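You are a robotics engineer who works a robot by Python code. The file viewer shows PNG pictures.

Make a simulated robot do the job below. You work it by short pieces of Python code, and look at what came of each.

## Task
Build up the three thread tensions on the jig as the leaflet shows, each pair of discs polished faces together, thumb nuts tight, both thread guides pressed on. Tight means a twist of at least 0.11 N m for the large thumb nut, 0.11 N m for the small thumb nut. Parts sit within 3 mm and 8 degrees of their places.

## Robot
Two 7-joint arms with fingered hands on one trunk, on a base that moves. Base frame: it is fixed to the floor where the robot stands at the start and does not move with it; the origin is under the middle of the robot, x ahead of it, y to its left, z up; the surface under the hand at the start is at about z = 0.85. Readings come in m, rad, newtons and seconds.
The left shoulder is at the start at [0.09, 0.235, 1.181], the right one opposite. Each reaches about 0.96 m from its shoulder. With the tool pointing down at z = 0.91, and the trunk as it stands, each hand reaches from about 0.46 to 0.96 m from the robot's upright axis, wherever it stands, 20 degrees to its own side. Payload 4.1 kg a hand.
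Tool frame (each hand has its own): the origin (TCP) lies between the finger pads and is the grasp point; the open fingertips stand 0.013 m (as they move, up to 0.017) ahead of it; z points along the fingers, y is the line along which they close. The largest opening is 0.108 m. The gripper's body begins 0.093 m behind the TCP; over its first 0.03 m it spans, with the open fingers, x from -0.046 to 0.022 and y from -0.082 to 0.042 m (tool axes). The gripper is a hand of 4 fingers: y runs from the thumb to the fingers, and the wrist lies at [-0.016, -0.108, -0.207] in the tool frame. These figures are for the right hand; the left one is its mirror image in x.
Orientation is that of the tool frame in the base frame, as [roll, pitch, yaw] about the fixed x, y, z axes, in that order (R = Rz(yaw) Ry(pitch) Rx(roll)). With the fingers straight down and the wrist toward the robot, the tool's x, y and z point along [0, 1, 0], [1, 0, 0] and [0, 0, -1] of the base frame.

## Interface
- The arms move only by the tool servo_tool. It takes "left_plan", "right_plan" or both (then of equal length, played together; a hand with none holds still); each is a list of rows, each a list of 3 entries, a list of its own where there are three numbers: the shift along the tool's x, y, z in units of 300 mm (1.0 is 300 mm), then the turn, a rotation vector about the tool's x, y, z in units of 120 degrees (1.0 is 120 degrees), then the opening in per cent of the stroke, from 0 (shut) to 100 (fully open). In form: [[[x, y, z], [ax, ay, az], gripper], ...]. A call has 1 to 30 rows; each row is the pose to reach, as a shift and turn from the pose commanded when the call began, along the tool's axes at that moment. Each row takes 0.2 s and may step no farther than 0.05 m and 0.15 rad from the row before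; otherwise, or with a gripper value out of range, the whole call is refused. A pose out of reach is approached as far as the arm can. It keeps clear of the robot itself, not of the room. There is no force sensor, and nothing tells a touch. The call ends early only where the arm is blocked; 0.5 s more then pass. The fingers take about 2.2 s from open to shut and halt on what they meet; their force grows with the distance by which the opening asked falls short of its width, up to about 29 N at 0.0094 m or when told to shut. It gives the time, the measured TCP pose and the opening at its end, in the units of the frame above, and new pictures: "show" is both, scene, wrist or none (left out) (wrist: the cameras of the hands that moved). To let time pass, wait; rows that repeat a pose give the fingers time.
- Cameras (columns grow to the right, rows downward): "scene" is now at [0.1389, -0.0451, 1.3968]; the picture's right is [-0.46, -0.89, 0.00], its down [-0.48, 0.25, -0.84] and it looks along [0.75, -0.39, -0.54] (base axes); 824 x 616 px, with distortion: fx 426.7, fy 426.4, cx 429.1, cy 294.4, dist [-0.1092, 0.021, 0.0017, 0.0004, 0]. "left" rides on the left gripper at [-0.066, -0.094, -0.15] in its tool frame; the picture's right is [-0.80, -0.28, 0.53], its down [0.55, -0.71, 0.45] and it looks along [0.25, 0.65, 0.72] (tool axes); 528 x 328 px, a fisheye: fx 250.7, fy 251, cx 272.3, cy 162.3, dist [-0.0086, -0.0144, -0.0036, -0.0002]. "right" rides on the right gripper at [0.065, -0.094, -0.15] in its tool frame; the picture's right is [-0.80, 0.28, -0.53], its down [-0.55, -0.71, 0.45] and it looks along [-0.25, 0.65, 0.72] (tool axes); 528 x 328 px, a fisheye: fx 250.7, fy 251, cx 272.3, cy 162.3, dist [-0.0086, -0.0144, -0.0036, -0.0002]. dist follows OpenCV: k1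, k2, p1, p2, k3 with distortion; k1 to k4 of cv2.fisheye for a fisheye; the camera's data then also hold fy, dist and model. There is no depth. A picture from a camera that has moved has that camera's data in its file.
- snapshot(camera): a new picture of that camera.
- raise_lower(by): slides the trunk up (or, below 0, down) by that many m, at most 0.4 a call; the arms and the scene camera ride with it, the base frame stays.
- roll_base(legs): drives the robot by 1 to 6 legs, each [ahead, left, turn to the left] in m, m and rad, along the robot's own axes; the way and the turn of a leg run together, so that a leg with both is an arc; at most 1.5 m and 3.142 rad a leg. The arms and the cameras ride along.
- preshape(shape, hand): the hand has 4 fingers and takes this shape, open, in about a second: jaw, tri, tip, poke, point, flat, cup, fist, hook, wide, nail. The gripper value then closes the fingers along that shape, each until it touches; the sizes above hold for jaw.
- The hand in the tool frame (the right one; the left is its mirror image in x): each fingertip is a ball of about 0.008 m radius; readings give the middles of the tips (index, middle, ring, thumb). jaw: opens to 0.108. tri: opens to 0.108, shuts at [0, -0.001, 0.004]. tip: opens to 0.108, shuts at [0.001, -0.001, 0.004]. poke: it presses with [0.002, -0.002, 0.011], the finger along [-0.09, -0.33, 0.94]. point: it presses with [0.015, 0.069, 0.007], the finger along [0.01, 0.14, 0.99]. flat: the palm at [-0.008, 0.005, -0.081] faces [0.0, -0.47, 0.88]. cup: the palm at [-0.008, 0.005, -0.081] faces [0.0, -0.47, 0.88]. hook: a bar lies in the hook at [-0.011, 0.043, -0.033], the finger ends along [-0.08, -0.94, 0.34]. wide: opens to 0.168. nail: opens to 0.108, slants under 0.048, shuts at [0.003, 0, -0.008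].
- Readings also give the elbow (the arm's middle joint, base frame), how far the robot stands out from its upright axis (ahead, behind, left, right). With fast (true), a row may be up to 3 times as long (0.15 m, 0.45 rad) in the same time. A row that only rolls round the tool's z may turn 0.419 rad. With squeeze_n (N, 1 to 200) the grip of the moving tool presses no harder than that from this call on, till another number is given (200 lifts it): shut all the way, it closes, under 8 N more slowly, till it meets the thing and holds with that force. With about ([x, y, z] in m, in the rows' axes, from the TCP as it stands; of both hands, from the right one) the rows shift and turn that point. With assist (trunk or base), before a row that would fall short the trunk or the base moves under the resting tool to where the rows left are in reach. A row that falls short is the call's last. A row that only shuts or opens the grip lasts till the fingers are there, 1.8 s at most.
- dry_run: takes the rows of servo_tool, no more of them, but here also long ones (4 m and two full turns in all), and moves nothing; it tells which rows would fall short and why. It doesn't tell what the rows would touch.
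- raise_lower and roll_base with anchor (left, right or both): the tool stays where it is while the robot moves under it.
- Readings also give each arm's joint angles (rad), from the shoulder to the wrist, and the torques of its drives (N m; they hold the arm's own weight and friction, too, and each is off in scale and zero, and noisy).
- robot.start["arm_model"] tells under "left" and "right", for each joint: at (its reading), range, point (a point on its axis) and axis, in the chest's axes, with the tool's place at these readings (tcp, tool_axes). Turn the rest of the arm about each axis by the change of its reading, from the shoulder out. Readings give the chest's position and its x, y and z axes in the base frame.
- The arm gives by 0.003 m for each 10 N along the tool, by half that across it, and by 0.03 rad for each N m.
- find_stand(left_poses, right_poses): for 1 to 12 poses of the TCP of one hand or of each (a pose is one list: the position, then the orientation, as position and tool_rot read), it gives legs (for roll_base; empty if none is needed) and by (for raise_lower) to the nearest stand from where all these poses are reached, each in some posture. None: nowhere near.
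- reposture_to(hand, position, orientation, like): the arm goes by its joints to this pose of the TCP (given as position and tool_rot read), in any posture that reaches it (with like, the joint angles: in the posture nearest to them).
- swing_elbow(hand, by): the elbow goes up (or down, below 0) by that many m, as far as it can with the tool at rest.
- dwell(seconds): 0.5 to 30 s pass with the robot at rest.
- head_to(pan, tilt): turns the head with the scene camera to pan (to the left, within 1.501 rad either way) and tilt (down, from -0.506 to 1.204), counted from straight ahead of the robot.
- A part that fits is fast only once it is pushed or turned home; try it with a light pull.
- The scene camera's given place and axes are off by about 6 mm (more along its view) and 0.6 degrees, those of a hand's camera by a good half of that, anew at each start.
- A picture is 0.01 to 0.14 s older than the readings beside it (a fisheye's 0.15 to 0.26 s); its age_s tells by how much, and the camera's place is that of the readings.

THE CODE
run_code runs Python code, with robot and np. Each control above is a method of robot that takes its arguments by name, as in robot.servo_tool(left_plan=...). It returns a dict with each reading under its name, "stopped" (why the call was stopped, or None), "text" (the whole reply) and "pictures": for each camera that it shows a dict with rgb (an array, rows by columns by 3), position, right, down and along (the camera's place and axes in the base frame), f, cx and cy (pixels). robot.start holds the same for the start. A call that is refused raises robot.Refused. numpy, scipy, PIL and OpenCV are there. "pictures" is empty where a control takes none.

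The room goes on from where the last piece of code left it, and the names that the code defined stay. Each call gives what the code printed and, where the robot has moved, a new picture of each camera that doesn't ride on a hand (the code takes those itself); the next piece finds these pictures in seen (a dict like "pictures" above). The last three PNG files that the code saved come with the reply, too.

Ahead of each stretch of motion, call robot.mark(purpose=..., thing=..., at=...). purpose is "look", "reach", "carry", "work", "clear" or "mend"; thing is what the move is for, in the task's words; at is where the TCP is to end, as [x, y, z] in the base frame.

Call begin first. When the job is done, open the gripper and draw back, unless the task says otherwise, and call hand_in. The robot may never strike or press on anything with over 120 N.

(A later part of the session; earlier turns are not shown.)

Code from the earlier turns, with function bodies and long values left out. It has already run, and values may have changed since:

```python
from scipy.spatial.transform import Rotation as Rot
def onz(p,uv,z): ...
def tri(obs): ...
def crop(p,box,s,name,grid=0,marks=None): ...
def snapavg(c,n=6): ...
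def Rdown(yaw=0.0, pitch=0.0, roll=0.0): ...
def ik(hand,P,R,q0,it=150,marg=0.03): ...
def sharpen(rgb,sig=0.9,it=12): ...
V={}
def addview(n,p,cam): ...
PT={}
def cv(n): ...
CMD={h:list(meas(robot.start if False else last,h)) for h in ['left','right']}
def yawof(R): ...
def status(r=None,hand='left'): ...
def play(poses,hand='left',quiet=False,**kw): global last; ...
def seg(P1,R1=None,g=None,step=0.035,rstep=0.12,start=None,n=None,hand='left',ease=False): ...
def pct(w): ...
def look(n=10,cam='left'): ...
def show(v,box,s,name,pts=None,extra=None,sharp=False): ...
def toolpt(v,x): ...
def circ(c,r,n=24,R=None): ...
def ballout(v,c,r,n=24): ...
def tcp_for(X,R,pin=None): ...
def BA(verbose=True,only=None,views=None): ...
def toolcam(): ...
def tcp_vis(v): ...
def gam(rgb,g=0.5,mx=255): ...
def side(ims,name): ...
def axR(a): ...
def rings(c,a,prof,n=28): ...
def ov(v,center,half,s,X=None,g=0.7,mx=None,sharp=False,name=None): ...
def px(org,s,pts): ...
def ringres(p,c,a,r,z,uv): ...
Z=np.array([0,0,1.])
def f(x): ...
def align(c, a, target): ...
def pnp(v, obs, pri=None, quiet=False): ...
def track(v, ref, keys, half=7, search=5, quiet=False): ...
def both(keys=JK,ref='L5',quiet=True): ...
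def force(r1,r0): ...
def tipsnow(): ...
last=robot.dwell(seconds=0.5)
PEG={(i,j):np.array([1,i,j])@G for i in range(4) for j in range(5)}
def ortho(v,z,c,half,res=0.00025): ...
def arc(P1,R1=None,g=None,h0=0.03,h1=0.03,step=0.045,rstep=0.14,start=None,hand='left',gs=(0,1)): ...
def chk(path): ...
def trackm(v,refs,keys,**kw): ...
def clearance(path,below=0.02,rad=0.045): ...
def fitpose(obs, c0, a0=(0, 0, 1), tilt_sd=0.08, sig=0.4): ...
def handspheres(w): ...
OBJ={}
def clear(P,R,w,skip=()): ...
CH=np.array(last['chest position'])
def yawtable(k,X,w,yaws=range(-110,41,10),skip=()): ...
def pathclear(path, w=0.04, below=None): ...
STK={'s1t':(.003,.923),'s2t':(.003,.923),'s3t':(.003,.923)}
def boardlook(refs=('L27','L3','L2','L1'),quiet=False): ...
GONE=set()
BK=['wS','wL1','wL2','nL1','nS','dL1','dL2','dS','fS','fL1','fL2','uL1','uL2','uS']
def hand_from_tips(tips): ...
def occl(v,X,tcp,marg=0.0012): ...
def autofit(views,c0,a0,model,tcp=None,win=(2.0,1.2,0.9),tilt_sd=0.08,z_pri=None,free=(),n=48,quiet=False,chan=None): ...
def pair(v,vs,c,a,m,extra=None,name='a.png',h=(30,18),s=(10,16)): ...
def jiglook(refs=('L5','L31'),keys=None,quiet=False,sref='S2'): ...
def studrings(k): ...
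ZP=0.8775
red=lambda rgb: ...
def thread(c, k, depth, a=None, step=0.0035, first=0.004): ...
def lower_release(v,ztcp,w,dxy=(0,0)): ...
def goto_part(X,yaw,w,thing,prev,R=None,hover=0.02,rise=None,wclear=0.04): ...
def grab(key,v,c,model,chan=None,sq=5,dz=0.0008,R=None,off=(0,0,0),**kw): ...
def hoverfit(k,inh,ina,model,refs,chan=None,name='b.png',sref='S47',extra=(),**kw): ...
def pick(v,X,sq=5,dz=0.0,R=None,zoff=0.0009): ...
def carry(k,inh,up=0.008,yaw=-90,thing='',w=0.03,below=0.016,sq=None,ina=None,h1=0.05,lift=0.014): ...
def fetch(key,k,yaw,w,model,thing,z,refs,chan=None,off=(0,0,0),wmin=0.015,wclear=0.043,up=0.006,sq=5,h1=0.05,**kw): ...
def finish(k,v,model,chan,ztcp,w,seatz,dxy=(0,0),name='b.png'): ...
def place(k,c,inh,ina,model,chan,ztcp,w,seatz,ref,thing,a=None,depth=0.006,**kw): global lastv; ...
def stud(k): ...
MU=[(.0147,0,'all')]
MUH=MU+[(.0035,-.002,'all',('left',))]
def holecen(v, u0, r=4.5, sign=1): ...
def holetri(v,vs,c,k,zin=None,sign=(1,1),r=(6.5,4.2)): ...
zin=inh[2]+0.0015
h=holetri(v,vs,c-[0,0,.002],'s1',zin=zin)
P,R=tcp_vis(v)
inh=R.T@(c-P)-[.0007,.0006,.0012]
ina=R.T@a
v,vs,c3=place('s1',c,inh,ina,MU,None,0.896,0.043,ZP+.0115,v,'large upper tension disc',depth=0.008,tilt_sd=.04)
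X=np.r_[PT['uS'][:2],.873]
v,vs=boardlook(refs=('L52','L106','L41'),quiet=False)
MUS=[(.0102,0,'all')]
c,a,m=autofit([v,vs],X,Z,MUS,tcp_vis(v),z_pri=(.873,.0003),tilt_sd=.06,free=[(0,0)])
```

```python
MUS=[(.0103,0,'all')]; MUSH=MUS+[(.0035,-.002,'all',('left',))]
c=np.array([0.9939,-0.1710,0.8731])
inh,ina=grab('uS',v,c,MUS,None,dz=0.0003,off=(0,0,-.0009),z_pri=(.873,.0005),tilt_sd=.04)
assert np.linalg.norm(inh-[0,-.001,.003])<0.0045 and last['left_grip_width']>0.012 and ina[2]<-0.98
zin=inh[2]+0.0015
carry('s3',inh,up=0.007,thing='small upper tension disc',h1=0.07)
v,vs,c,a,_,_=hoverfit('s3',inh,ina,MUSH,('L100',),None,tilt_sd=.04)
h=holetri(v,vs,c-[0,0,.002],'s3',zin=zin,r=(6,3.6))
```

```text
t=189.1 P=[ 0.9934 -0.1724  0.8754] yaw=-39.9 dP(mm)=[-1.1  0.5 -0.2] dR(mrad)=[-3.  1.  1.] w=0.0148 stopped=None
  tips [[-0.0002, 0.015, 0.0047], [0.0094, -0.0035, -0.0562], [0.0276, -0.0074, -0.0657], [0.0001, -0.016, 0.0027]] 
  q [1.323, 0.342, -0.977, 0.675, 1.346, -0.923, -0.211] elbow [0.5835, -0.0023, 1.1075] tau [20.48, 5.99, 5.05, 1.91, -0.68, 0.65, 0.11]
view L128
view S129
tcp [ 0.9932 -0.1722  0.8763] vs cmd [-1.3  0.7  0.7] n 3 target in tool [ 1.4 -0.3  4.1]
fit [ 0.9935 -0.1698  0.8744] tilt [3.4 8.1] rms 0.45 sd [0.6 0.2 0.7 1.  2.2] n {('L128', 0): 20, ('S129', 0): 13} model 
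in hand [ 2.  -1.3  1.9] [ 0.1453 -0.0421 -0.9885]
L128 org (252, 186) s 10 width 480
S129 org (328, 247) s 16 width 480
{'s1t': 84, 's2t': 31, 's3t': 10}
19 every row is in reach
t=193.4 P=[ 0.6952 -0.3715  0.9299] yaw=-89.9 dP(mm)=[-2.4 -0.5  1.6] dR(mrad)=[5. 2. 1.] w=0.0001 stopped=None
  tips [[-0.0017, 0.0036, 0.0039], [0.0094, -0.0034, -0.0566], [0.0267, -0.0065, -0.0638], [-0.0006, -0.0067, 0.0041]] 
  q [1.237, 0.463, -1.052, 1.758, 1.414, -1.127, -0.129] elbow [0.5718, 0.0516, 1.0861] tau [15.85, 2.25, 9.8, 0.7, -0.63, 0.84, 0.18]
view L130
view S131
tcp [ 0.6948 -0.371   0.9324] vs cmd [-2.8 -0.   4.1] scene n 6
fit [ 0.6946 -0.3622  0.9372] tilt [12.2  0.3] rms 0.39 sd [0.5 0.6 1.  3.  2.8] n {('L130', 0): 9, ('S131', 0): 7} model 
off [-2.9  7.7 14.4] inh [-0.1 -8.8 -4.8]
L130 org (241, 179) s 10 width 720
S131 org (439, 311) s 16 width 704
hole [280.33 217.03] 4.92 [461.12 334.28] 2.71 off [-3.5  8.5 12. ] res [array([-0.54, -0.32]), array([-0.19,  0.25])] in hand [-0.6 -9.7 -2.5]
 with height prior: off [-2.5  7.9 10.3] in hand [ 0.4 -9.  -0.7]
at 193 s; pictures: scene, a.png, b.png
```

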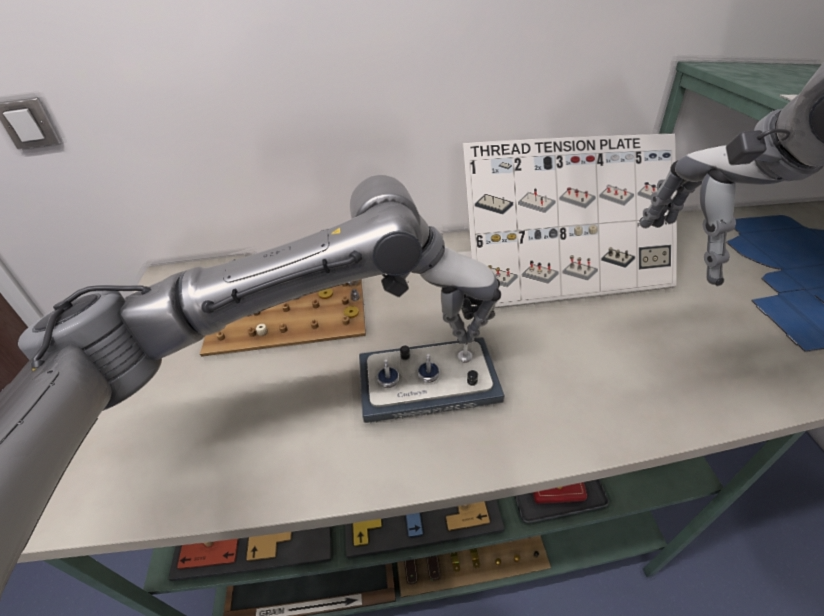

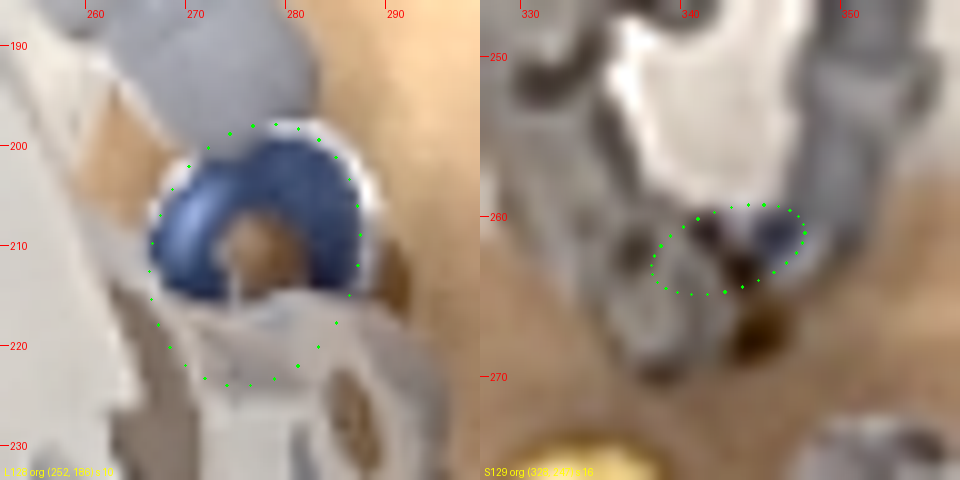

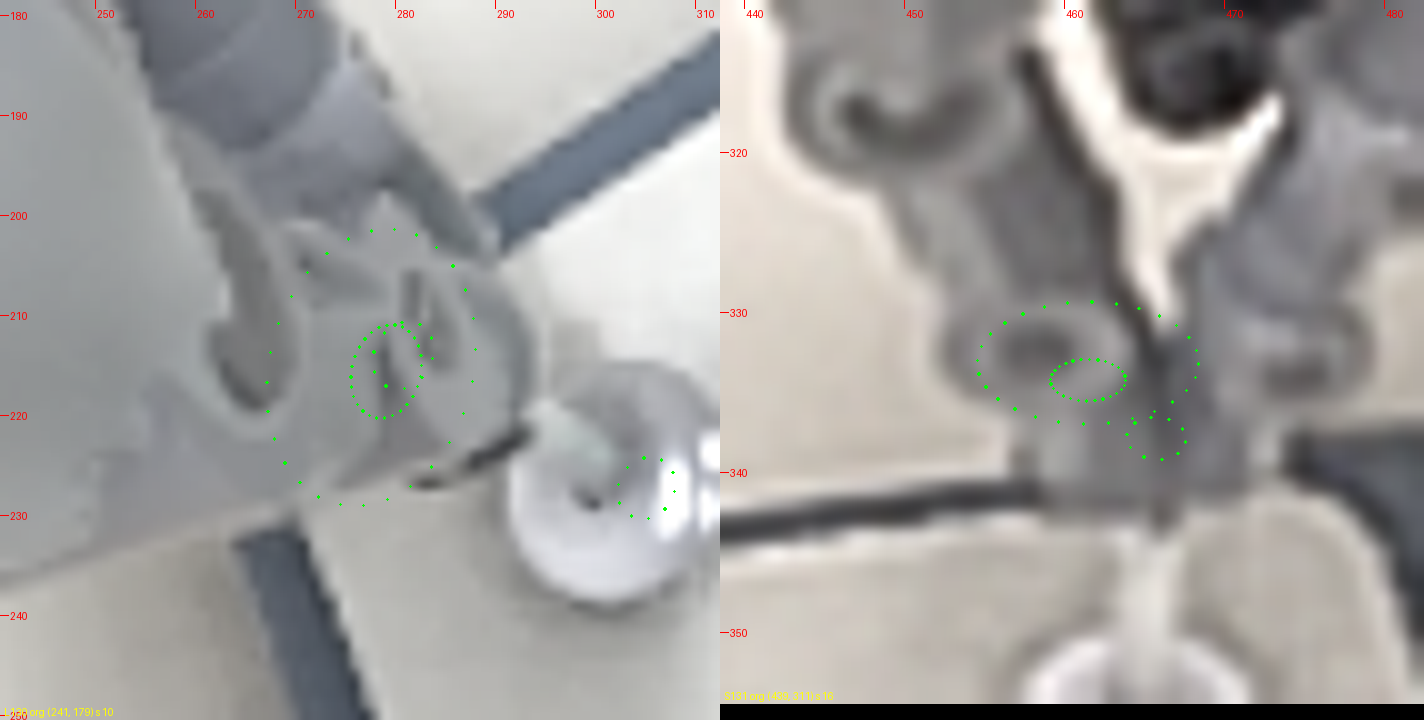

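```python
show(v,(0,0,528,328),3,'a.png',pts=[])
crop(V[vs]['rgb'],(180,220,560,440),4,'b.png',20)
pr=snapavg('right',10); crop(pr,(0,0,528,328),3,'c.png',20)
```

```text
at 193 s; pictures: a.png, b.png, c.png
```

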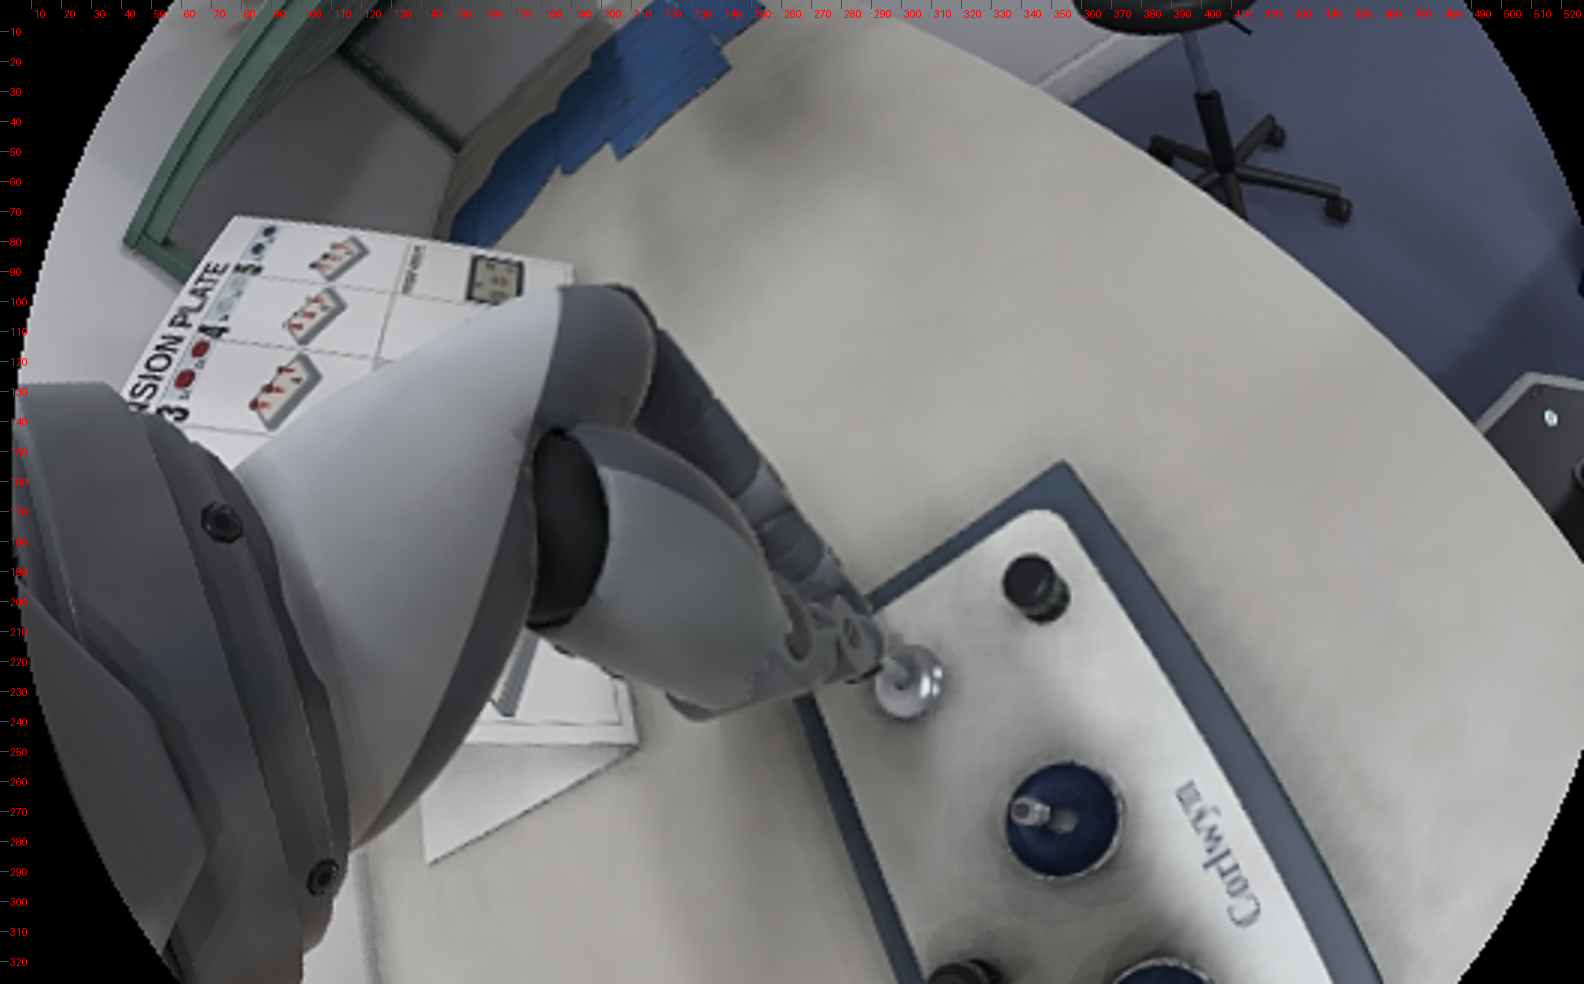

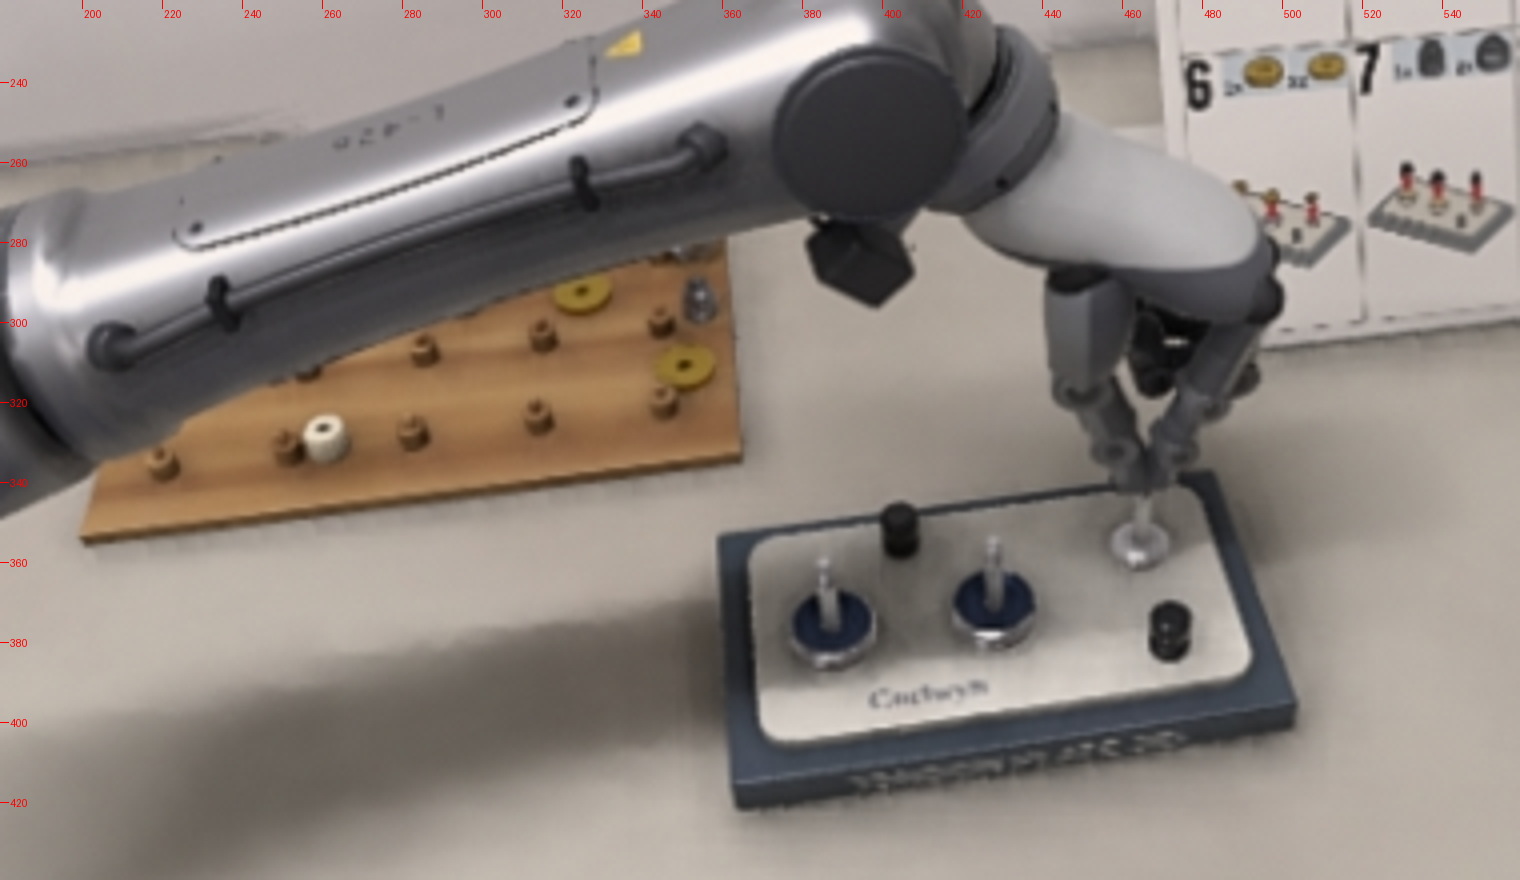

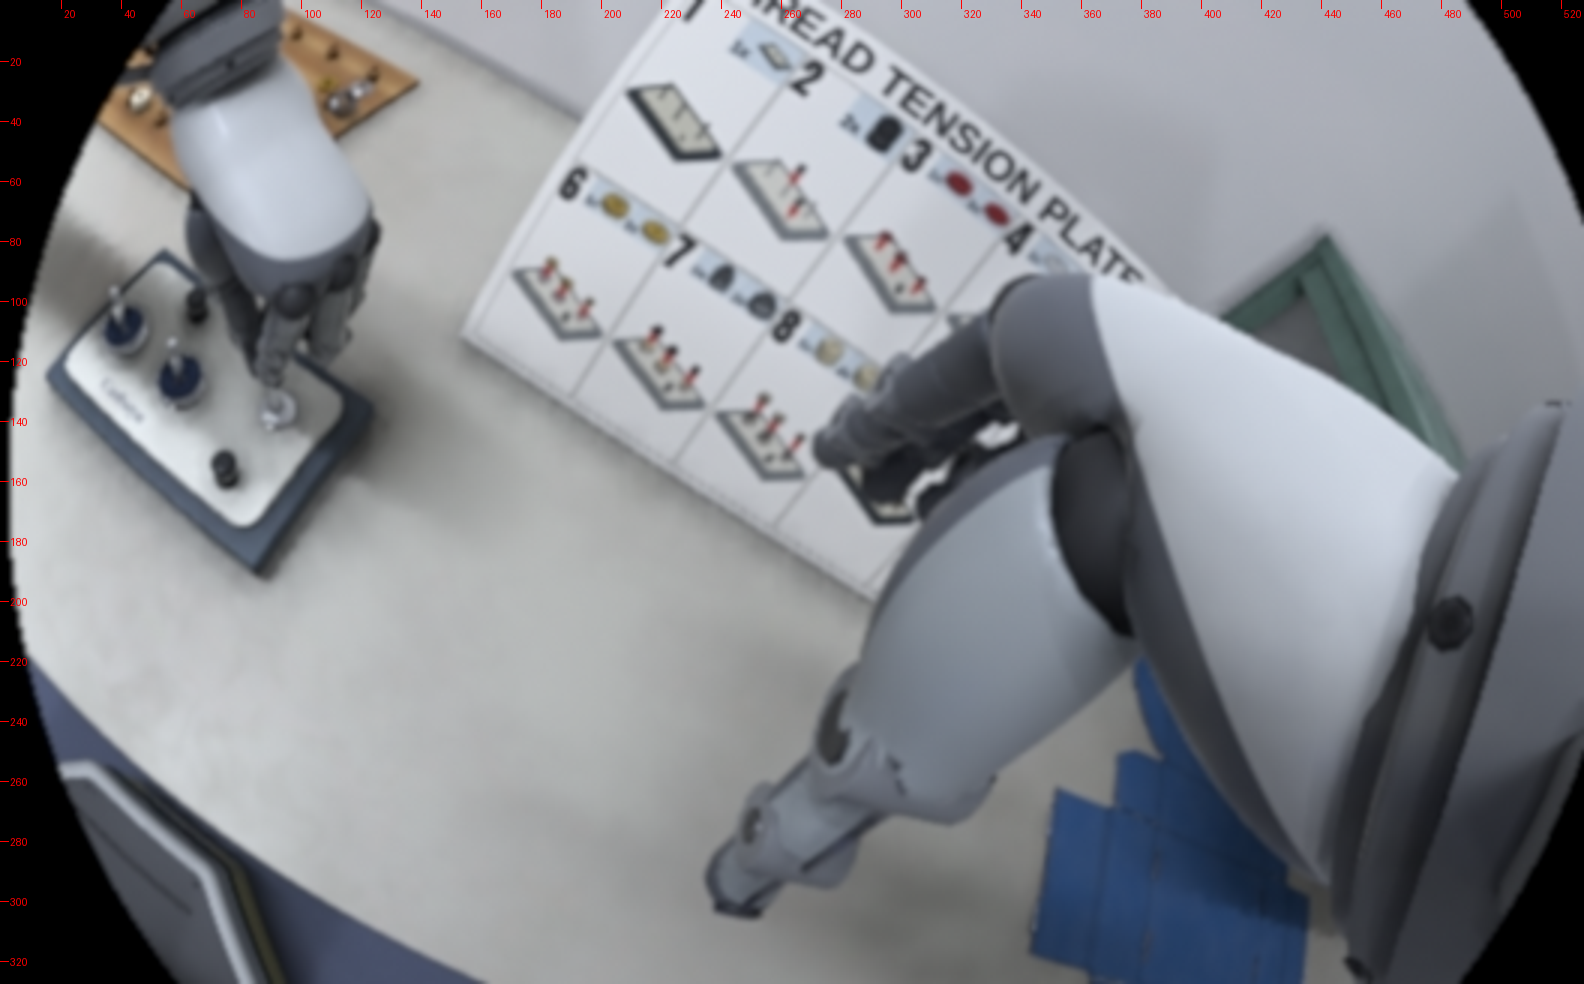

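```python
addview('R1',pr,'right'); X=onz(cv('R1'),(120.5,30),0.862)[0]; print(X,onz(cv('R1'),(113,34),0.868))
crop(sharpen(pr['rgb'],1.1,15),(95,10,145,55),16,'c.png',10)
P=CMD['left'][0]; R=Rdown(-35); T=np.array([0.972,-0.178,0.92])
robot.mark(purpose='mend',thing='small upper tension disc',at=T.tolist())
path=seg(P+[0,0,.012],g=pct(.012),n=1); path+=arc(T,R,pct(.04),h0=0.05,h1=0.06,start=path[-1]); print(pathclear(path[1:],0.03))
assert chk(path); play(path)
v,vs=boardlook(refs=('L126','L52'),quiet=False)
show(v,(180,100,480,328),5,'a.png',pts=[])
crop(sharpen(V[vs]['rgb'],.8,8),(300,240,400,330),10,'b.png',10)
```

```text
[ 0.9699 -0.1798  0.862 ] [[ 0.937  -0.1843  0.868 ]]
{'s1t': 84, 's2t': 30, 's3t': 10}
16 every row is in reach
t=197.7 P=[ 0.9712 -0.1772  0.9193] yaw=-35.1 dP(mm)=[-0.8  0.8 -0.7] dR(mrad)=[-2.  6. -1.] w=0.0398 stopped=None
  tips [[-0.0004, 0.0283, 0.0034], [0.0098, -0.0045, -0.0515], [0.0272, -0.0079, -0.0601], [0.0025, -0.0281, 0.0031]] 
  q [1.299, 0.478, -1.011, 1.021, 1.204, -0.998, 0.145] elbow [0.5794, 0.0493, 1.1127] tau [19.85, 4.62, 8.2, 2.21, -0.62, 0.9, 0.15]
view L132
L132 dv [-1.2  0.3 -1.5  0.1  0.5 -0.3] res {'wS': [0.1, 0.0], 'wL1': [0.0, -0.1], 'wL2': [-0.0, 0.1]}
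view S133
tcp [ 0.9701 -0.1773  0.9213] vs cmd [-1.9  0.7  1.3]
at 198 s; pictures: scene, c.png, a.png, b.png
```

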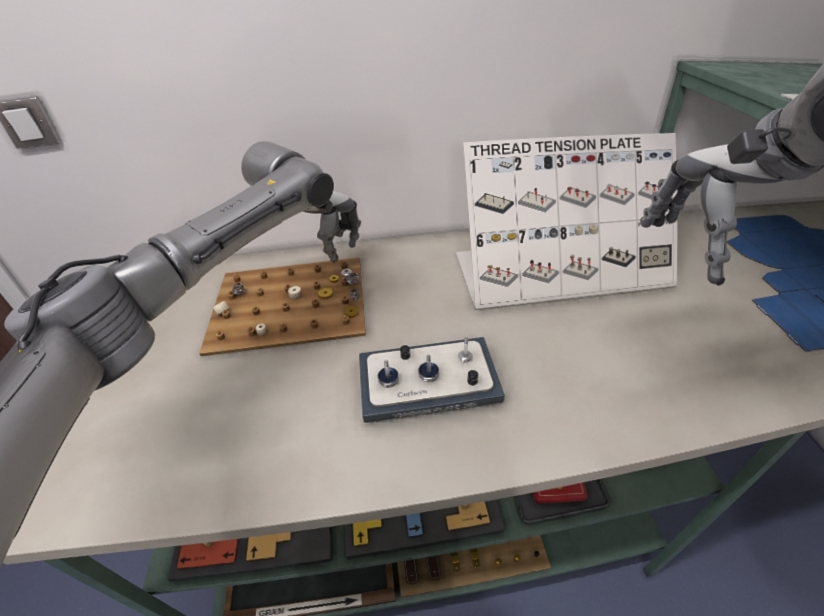

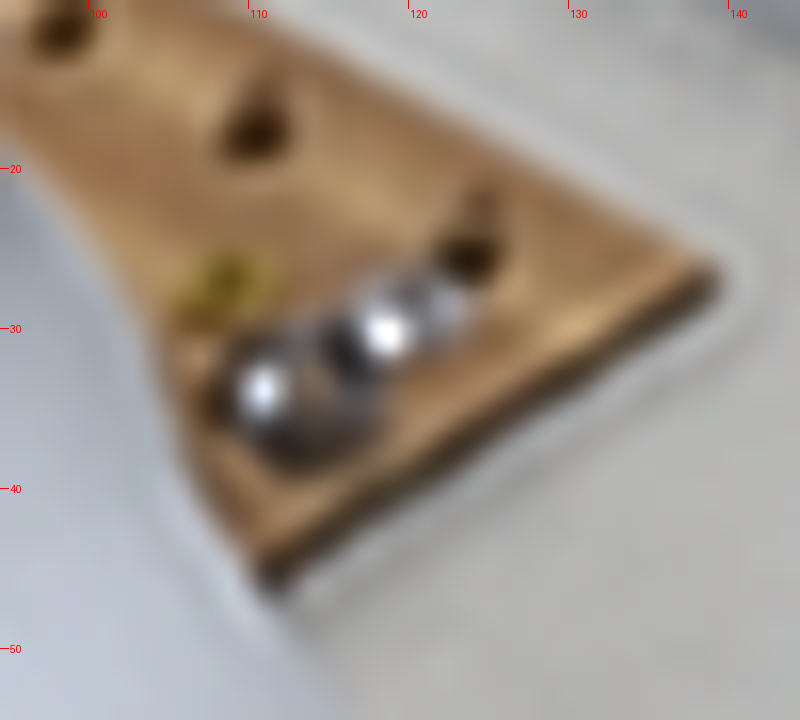

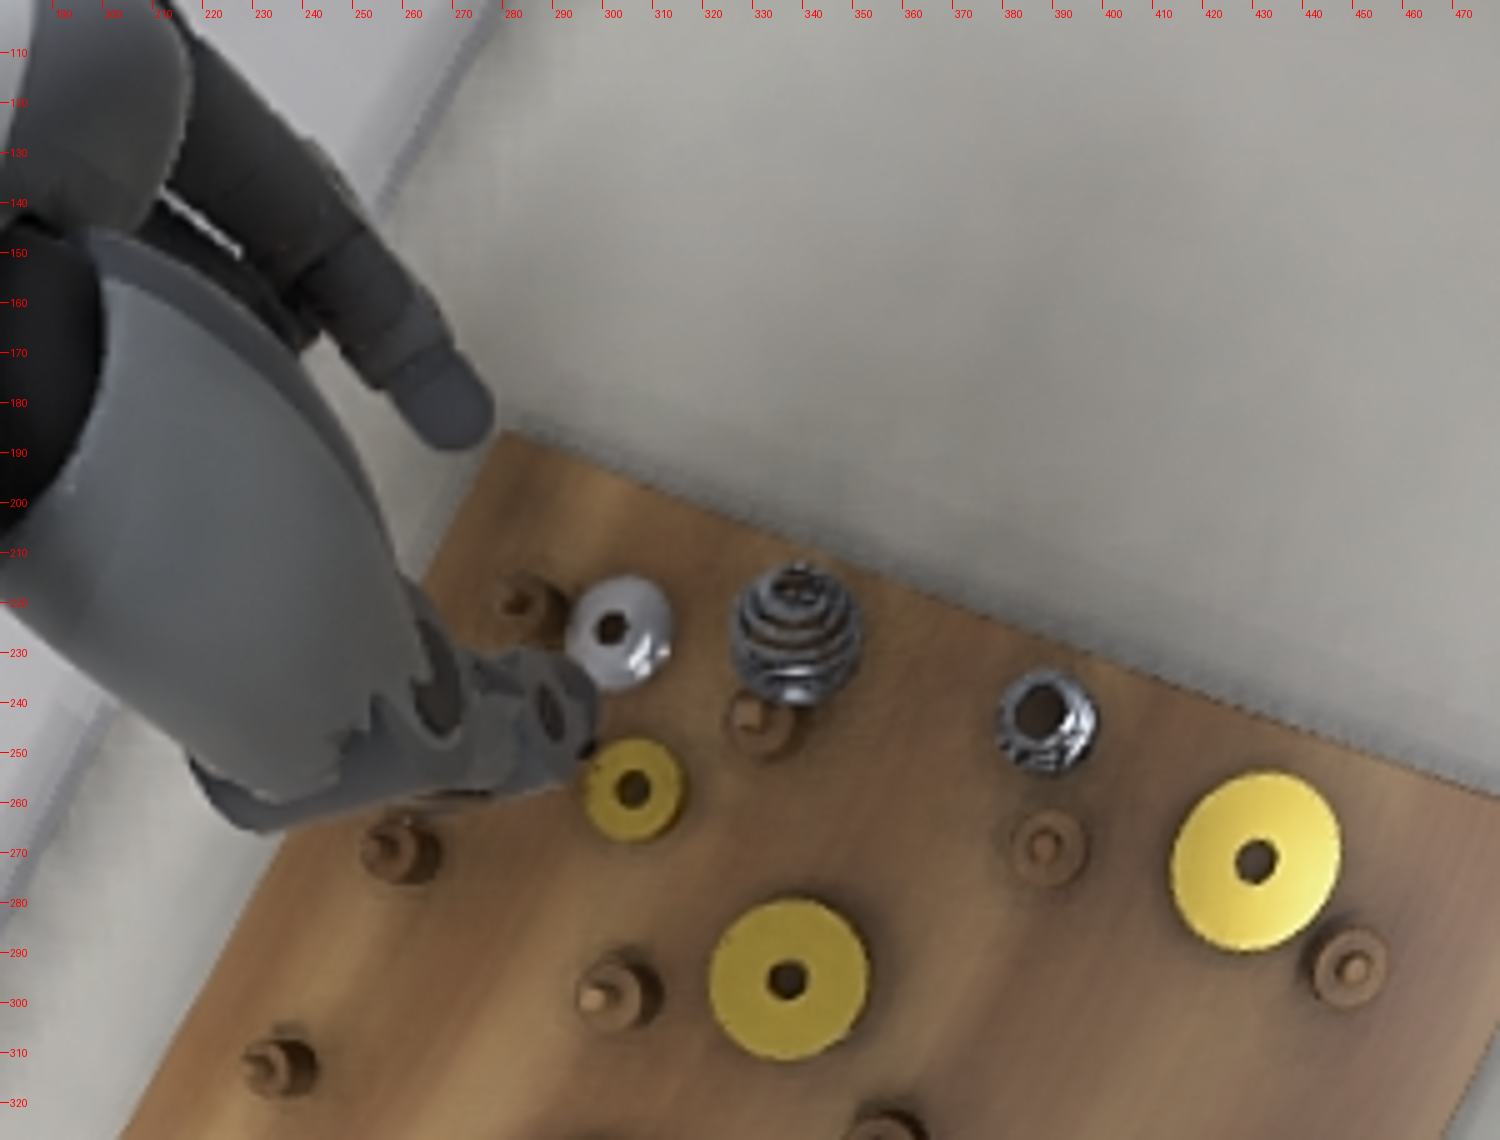

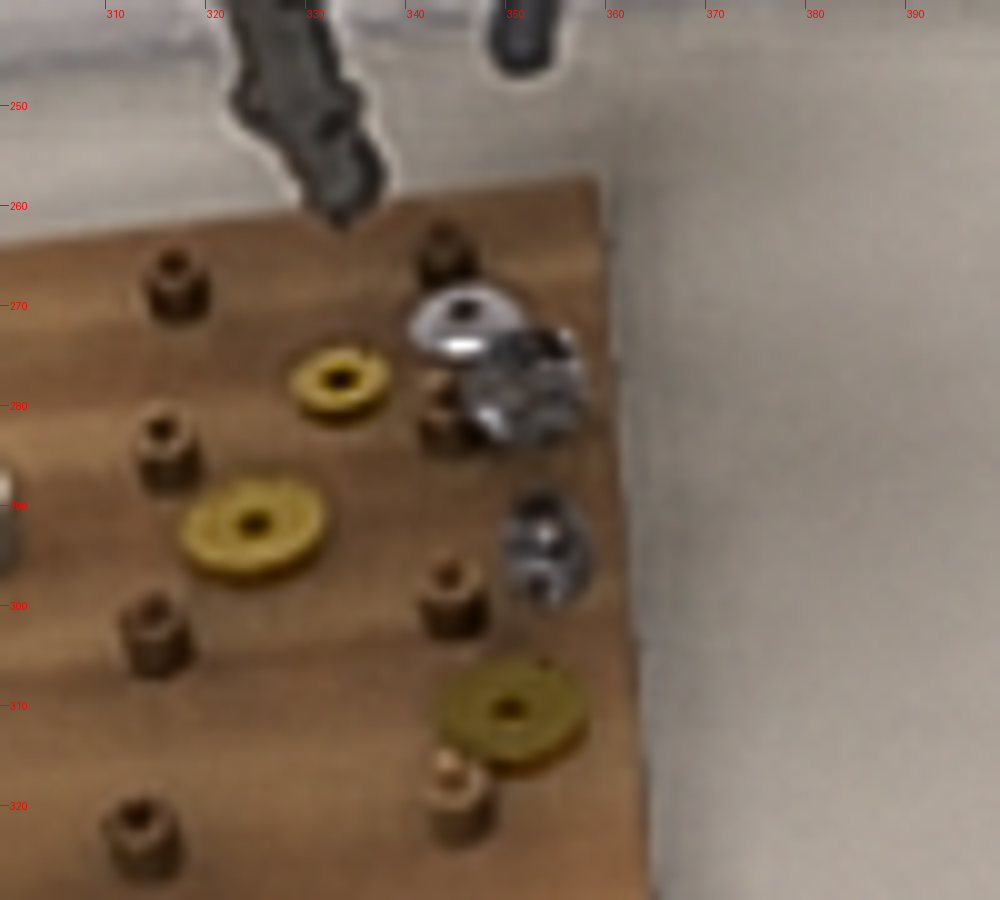

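```python
c0=onz(cv(v),(302.5,226),0.8585)[0]
MDS=[(.0115,0,'all'),(.0036,.0037,'all',('left',))]
cd,ad,m=autofit([v],c0,Z,MDS,tcp_vis(v),z_pri=(.8587,.0003),tilt_sd=.05,win=(3,2,1))
hh,e=tri([(cv(v),px((180,100),5,(612,627))),(cv(vs),px((300,240),10,(464,311)))]); print('hole',hh,e)
i1=ov(v,(318,232),(42,32),10,rings(cd,ad,m),g=.8); i2=ov('L52',(385,160),(26,32),10,None,g=.8)
side([i1,i2],'a.png')
ims=[]
for vv in ['L41','L106','L126','L2','L74']:
    ims.append(ov(vv,[0.940,-0.188,0.868],(18,20),9,None,g=.8))
side(ims,'b.png')
```

```text
fit [ 0.9777 -0.1746  0.8587] tilt [-0.8 -1.6] rms 0.32 sd [0.2 0.1 0.3 0.8 1.2] n {('L132', 0): 39, ('L132', 1): 13} model 
hole [ 0.977  -0.1749  0.8631] [array([-0.02,  0.07]), array([ 0.03, -0.01])]
L132 org (276, 200) s 10 width 840
L52 org (359, 128) s 10 width 520
L41 org (322, 41) s 9 width 324
L106 org (387, 88) s 9 width 324
L126 org (341, 200) s 9 width 324
L2 org (285, 114) s 9 width 324
L74 org (257, 55) s 9 width 324
at 198 s; pictures: a.png, b.png
```

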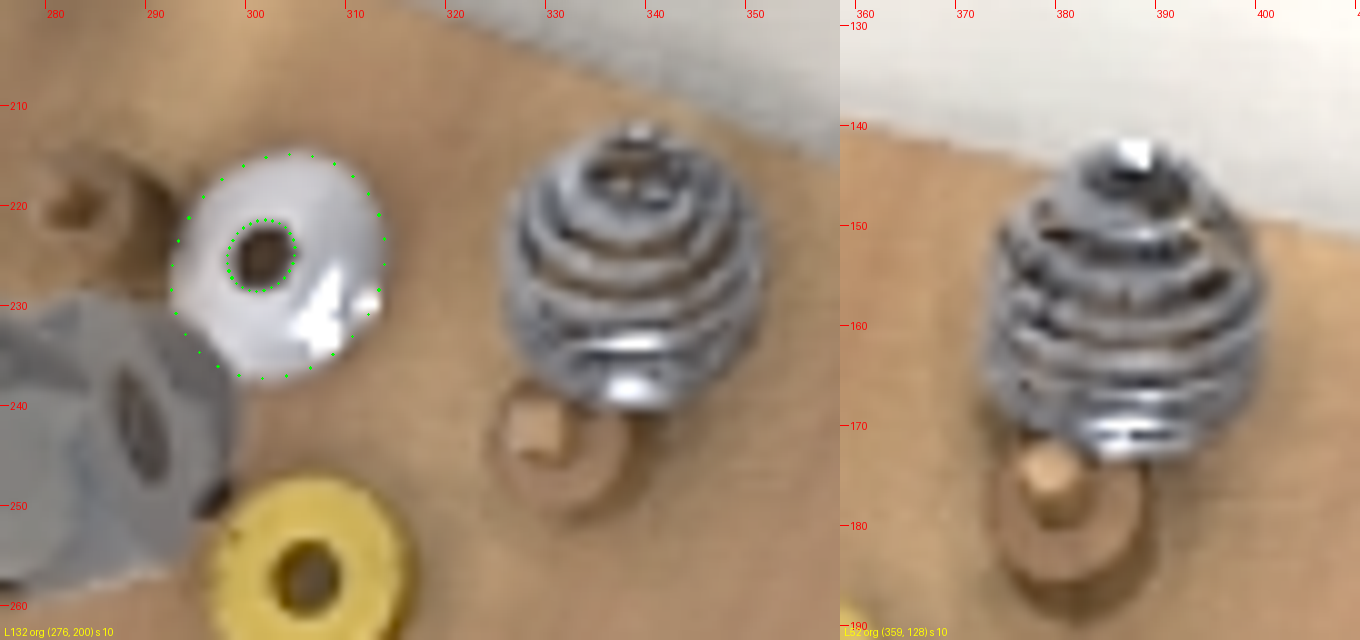

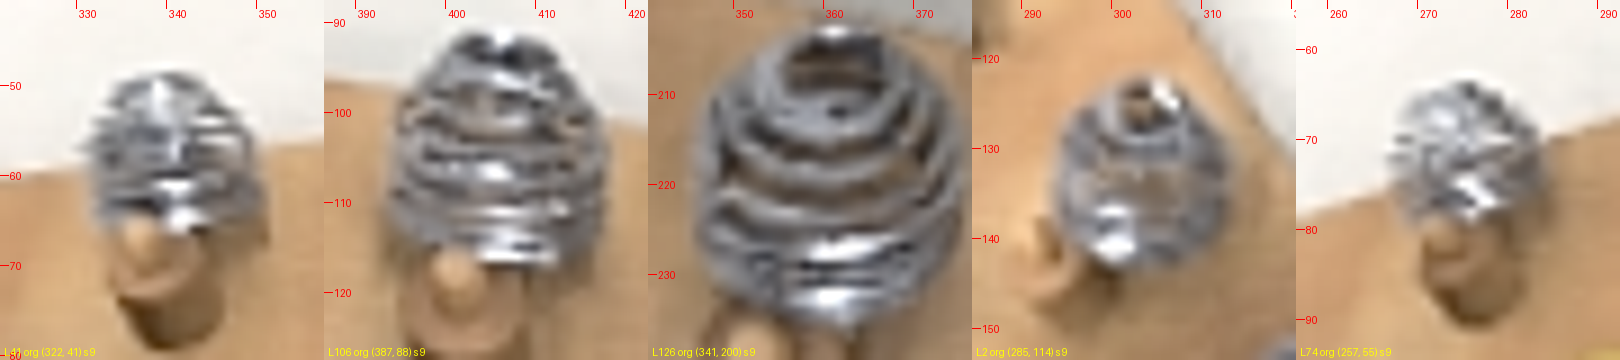

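```python
top2,e=tri([(cv('L132'),(337.5,217)),(cv('L52'),(388,145.5)),(cv('L126'),(360.7,207.3)),(cv('L2'),(303.4,125.7)),(cv('L106'),(406,93))]); print('spring top',top2,e)
b2,e=tri([(cv('L132'),(338,228)),(cv('L52'),(386.5,162.5)),(cv('L126'),(361,222)),(cv('L2'),(303.3,135))]); print('spring base',b2,e, np.linalg.norm(top2-b2))
for k in ['uS','uL1','uL2','fS','fL1','fL2','dS','dL1','dL2','cL2']: OBJ.pop(k,None)
SPH={'cL2':[(b2+(top2-b2)*s,r) for s,r in [(0.1,.0135),(.4,.0125),(.7,.009),(.9,.006)]]}
def fullhand(w):
    S=handspheres(w)
    ex=np.array([[9,-4,-51,9],[27,-8,-60,9],[10,20,-42,10],[28,18,-48,10],[10,32,-60,11],[28,30,-65,11],[10,10,-100,32],[10,-30,-105,34],[5,-55,-125,32],[-66,-94,-150,24],[-35,-90,-160,18],[16,-108,-207,62]],float)/1000
    return np.r_[S,ex]
def clear2(P,R,w,skip=(),floor=0.8577):
    S=fullhand(w); C=P+S[:,:3]@R.T; res={}
    for k,(xy,r,z) in OBJ.items():
        if k in skip: continue
        dh=np.maximum(np.linalg.norm(C[:,:2]-xy,axis=1)-r,0); dz=np.maximum(C[:,2]-z,0); res[k]=(np.hypot(dh,dz)-S[:,3]).min()
    for k,l in SPH.items():
        if k in skip: continue
        res[k]=min((np.linalg.norm(C-c_,axis=1)-r-S[:,3]).min() for c_,r in l)
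    hi=S[:,2]<-0.009; res['floor']=(C[hi,2]-S[hi,3]).min()-floor
    return [(k,round(x*1000,1)) for k,x in sorted(res.items(),key=lambda t:t[1])[:3]]
D=np.array([0.9773,-0.1747,0.8645]); qn=np.array(last['left_joint angles'])
for yw in [-80,-88,-95]:
    for lean in [30,40,45,50,55]:
        R=Rdown(yw,0,lean); P=tcp_for(D,R); q,e,mg=ik('left',P-CH,R,qn,80)
        print(yw,lean,'up in tool',R[2].round(2),'ik',round(e,4),round(mg,2),'q',q.round(2),clear2(P,R,0.031))
```

```text
spring top [ 0.939  -0.1947  0.8811] [array([0.9 , 0.24]), array([-0.42,  0.05]), array([-0.46,  0.36]), array([-0. , -0.5]), array([0.17, 0.06])]
spring base [ 0.9396 -0.1873  0.8672] [array([0.77, 0.56]), array([-0.17, -0.43]), array([-0.77, -0.14]), array([0.01, 0.01])] 0.01582827875815142
-80 30 up in tool [ 0.5   0.   -0.87] ik 0.0 0.89 q [ 1.15  0.49 -0.97  1.11  1.25 -0.8  -0.86] [('wS', np.float64(-1.7)), ('floor', np.float64(11.5)), ('peg34', np.float64(13.3))]
-80 40 up in tool [ 0.64  0.   -0.77] ik 0.0 0.95 q [ 1.09  0.55 -1.06  1.26  1.   -0.63 -0.68] [('wS', np.float64(-2.4)), ('floor', np.float64(10.0)), ('peg34', np.float64(13.3))]
-80 45 up in tool [ 0.71  0.   -0.71] ik 0.0 0.97 q [ 1.06  0.56 -1.09  1.3   0.83 -0.57 -0.58] [('wS', np.float64(-2.8)), ('floor', np.float64(9.1)), ('cL2', np.float64(12.9))]
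-80 50 up in tool [ 0.77  0.   -0.64] ik 0.0 0.97 q [ 1.03  0.57 -1.11  1.32  0.65 -0.51 -0.48] [('wS', np.float64(-3.4)), ('floor', np.float64(8.1)), ('cL2', np.float64(9.7))]
-80 55 up in tool [ 0.82  0.   -0.57] ik 0.0 0.97 q [ 1.    0.57 -1.13  1.32  0.46 -0.46 -0.37] [('wS', np.float64(-4.1)), ('cL2', np.float64(6.3)), ('floor', np.float64(7.0))]
-88 30 up in tool [ 0.5   0.   -0.87] ik 0.0 0.86 q [ 1.15  0.46 -0.86  1.02  1.38 -0.89 -1.15] [('wS', np.float64(1.6)), ('peg34', np.float64(11.5)), ('floor', np.float64(11.5))]
-88 40 up in tool [ 0.64  0.   -0.77] ik 0.0 0.95 q [ 1.1   0.55 -0.99  1.21  1.24 -0.67 -1.02] [('wS', np.float64(0.5)), ('floor', np.float64(10.0)), ('cL2', np.float64(10.4))]
-88 45 up in tool [ 0.71  0.   -0.71] ik 0.0 0.98 q [ 1.08  0.58 -1.07  1.28  1.13 -0.55 -0.93] [('wS', np.float64(-0.1)), ('cL2', np.float64(8.0)), ('floor', np.float64(9.1))]
-88 50 up in tool [ 0.77  0.   -0.64] ik 0.0 1.01 q [ 1.06  0.6  -1.12  1.32  0.97 -0.45 -0.81] [('wS', np.float64(-0.8)), ('cL2', np.float64(5.9)), ('floor', np.float64(8.1))]
-88 55 up in tool [ 0.82  0.   -0.57] ik 0.0 1.02 q [ 1.03  0.61 -1.16  1.33  0.77 -0.36 -0.68] [('wS', np.float64(-1.5)), ('cL2', np.float64(4.1)), ('floor', np.float64(7.0))]
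-95 30 up in tool [ 0.5   0.   -0.87] ik 0.0 0.81 q [ 1.16  0.41 -0.75  0.91  1.46 -0.99 -1.39] [('wS', np.float64(4.6)), ('peg34', np.float64(9.8)), ('cL2', np.float64(10.7))]
-95 40 up in tool [ 0.64  0.   -0.77] ik 0.0 0.91 q [ 1.08  0.51 -0.85  1.14  1.39 -0.78 -1.32] [('wS', np.float64(3.5)), ('cL2', np.float64(6.3)), ('peg34', np.float64(9.9))]
-95 45 up in tool [ 0.71  0.   -0.71] ik 0.0 0.96 q [ 1.06  0.56 -0.93  1.22  1.36 -0.65 -1.29] [('wS', np.float64(2.9)), ('cL2', np.float64(3.8)), ('floor', np.float64(9.1))]
-95 50 up in tool [ 0.77  0.   -0.64] ik 0.0 1.01 q [ 1.06  0.61 -1.05  1.28  1.31 -0.49 -1.22] [('cL2', np.float64(1.5)), ('wS', np.float64(2.3)), ('floor', np.float64(8.1))]
-95 55 up in tool [ 0.82  0.   -0.57] ik 0.0 1.05 q [ 1.09  0.65 -1.2   1.32  1.2  -0.31 -1.08] [('pin02', np.float64(-0.6)), ('cL2', np.float64(-0.6)), ('wS', np.float64(1.6))]
at 198 s; pictures: none, as the robot has not moved
```

```python
def level(R,vec):
    # smallest turn that makes the tool-frame vector vec horizontal
    d=R@np.array(vec,float); d/=np.linalg.norm(d); t=d*[1,1,0]; t/=np.linalg.norm(t)
    w=np.cross(d,t); return Rot.from_rotvec(w/np.linalg.norm(w)*np.arcsin(np.linalg.norm(w))).as_matrix()@R
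RL=level(Rdown(-91,0,45),[-1.3,34,1.0]); print(RL[2])
PINS=np.array([0.0,-0.0008,0.0035])
D=np.array([0.9773,-0.1747,0.8655]); T=tcp_for(D,RL,PINS)+[0.001,-0.001,0.018]
robot.mark(purpose='mend',thing='small upper tension disc',at=tcp_for(D,RL,PINS).tolist())
path=arc(T,RL,pct(.033),h0=0.0,h1=0.025); path+=[path[-1]]
print([clear2(p[0],p[1],.04)[0] for p in path])
assert chk(path); play(path)
v=look(15); vs=look(2,'scene'); pr=look(8,'right')
show(v,(0,0,528,328),3,'a.png',pts=['wS','wL1','wL2','nL1'],extra=np.r_[rings([0.9773,-0.1747,0.8587],Z,[(.0115,0)]),np.array(list(PEG.values()))])
```

```text
[ 0.7061  0.0478 -0.7065]
[('cL2', np.float64(32.9)), ('cL2', np.float64(32.9)), ('cL2', np.float64(32.9)), ('cL2', np.float64(33.0)), ('cL2', np.float64(33.3)), ('cL2', np.float64(34.0)), ('wS', np.float64(33.8)), ('wS', np.float64(31.4)), ('wS', np.float64(29.0)), ('wS', np.float64(26.9)), ('wS', np.float64(24.9)), ('wS', np.float64(22.9)), ('wS', np.float64(20.9)), ('wS', np.float64(18.9)), ('wS', np.float64(17.2)), ('wS', np.float64(15.7)), ('wS', np.float64(14.7)), ('wS', np.float64(14.3)), ('wS', np.float64(14.3))]
19 every row is in reach
t=201.5 P=[ 0.9756 -0.1756  0.8856] yaw=-90.7 dP(mm)=[-0.2  0.7 -0.4] dR(mrad)=[-6.  6.  5.] w=0.0315 stopped=None
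  tips [[-0.0011, 0.024, 0.0054], [0.0106, -0.0053, -0.0516], [0.027, -0.0079, -0.0595], [0.0019, -0.025, 0.0031]] 
  q [1.159, 0.654, -1.157, 1.311, 1.333, -0.471, -0.995] elbow [0.551, 0.1252, 1.077] tau [18.04, 6.06, 10.61, 1.31, -0.71, 1.31, 0.24]
view L134
view S135
view R136
at 202 s; pictures: scene, a.png
```

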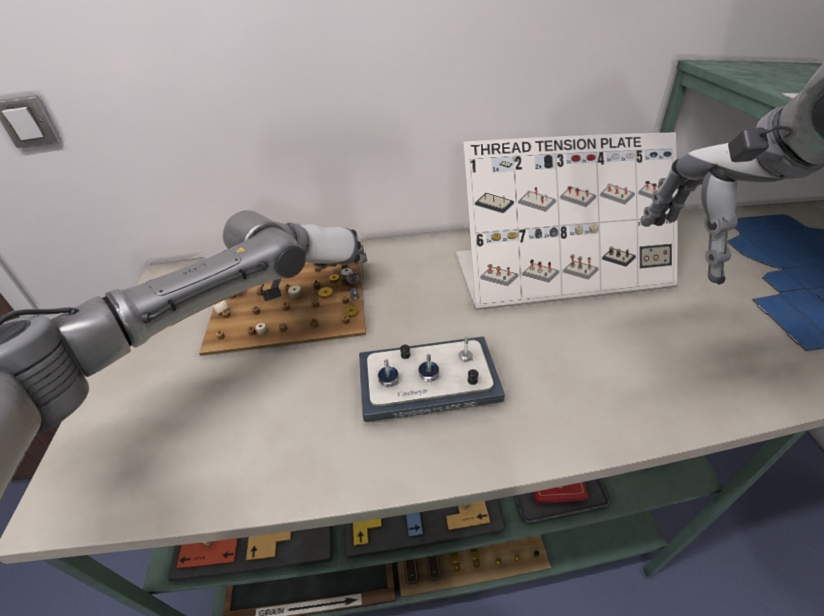

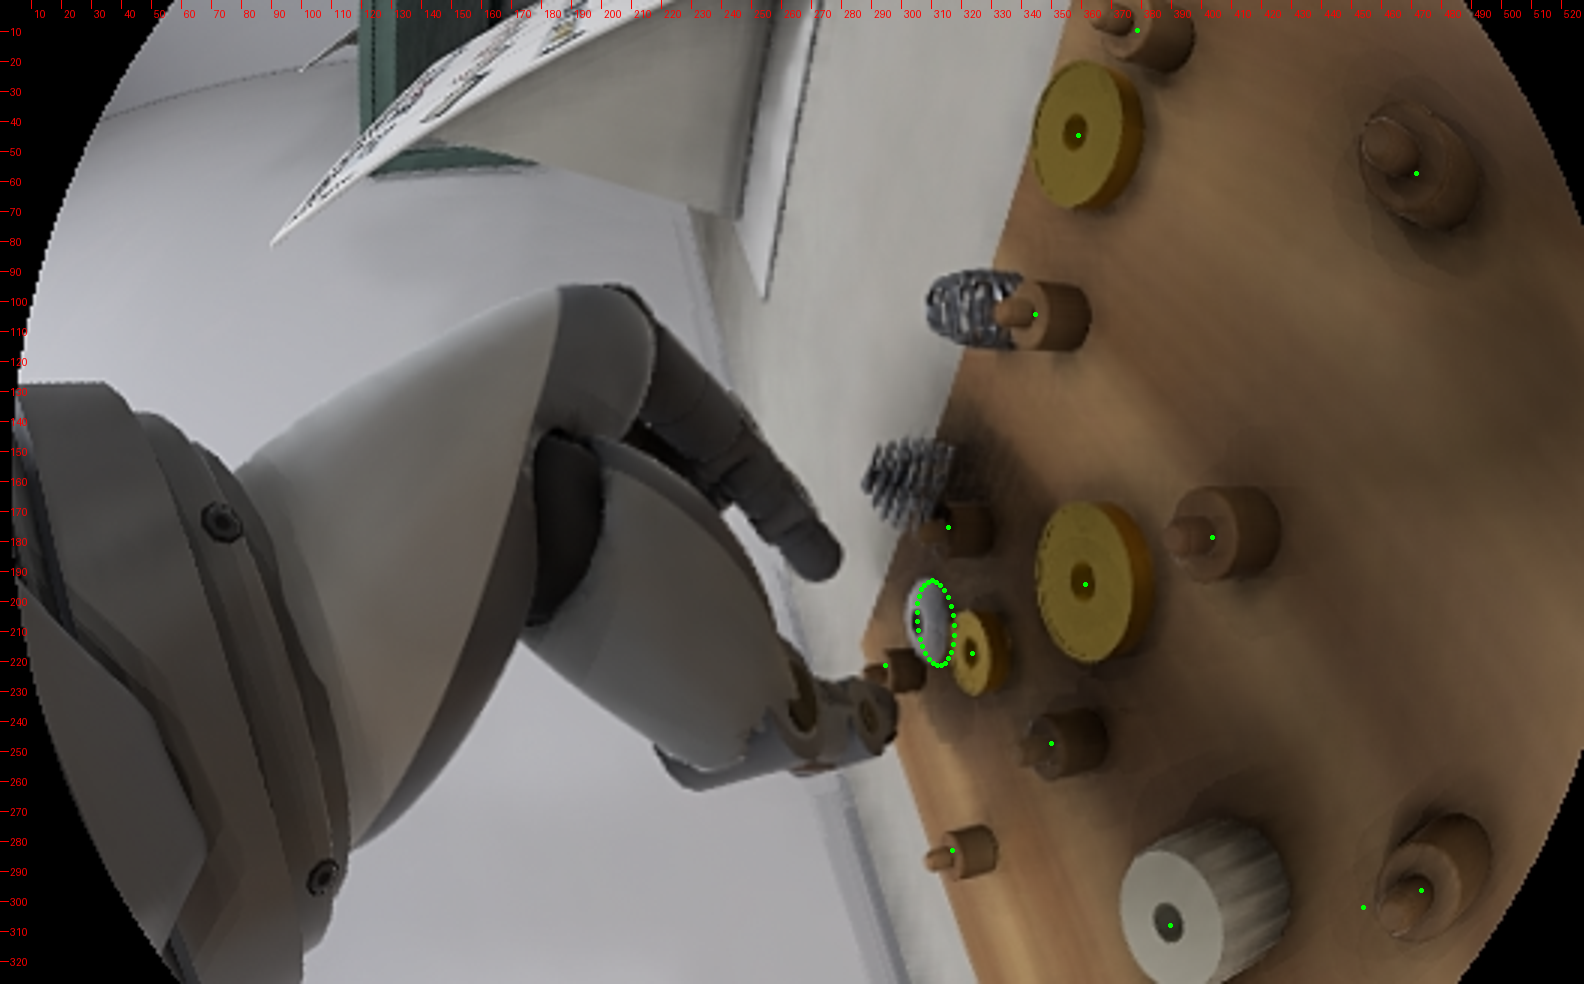

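```python
from PIL import Image
Image.fromarray(V['L134']['rgb']).resize((1056,656),Image.LANCZOS).save('a.png')
Image.fromarray(V['S135']['rgb']).resize((1236,924),Image.LANCZOS).save('b.png')
print(V['L134'].keys())
print(OBJ); print(GONE); print(BK); print(STK); print(SPH if not hasattr(SPH,'shape') else SPH.shape)
status()
```

```text
Traceback (most recent call last):
  File "code88", line 2, in <module>
    Image.fromarray(V['L134']['rgb']).resize((1056,656),Image.LANCZOS).save('a.png')
    ~~~~~~~~~~~~~~~^^^^^^^^^^^^^^^^^^
TypeError: Cannot handle this data type: (1, 1, 3), <f8
at 202 s; pictures: none, as the robot has not moved
```

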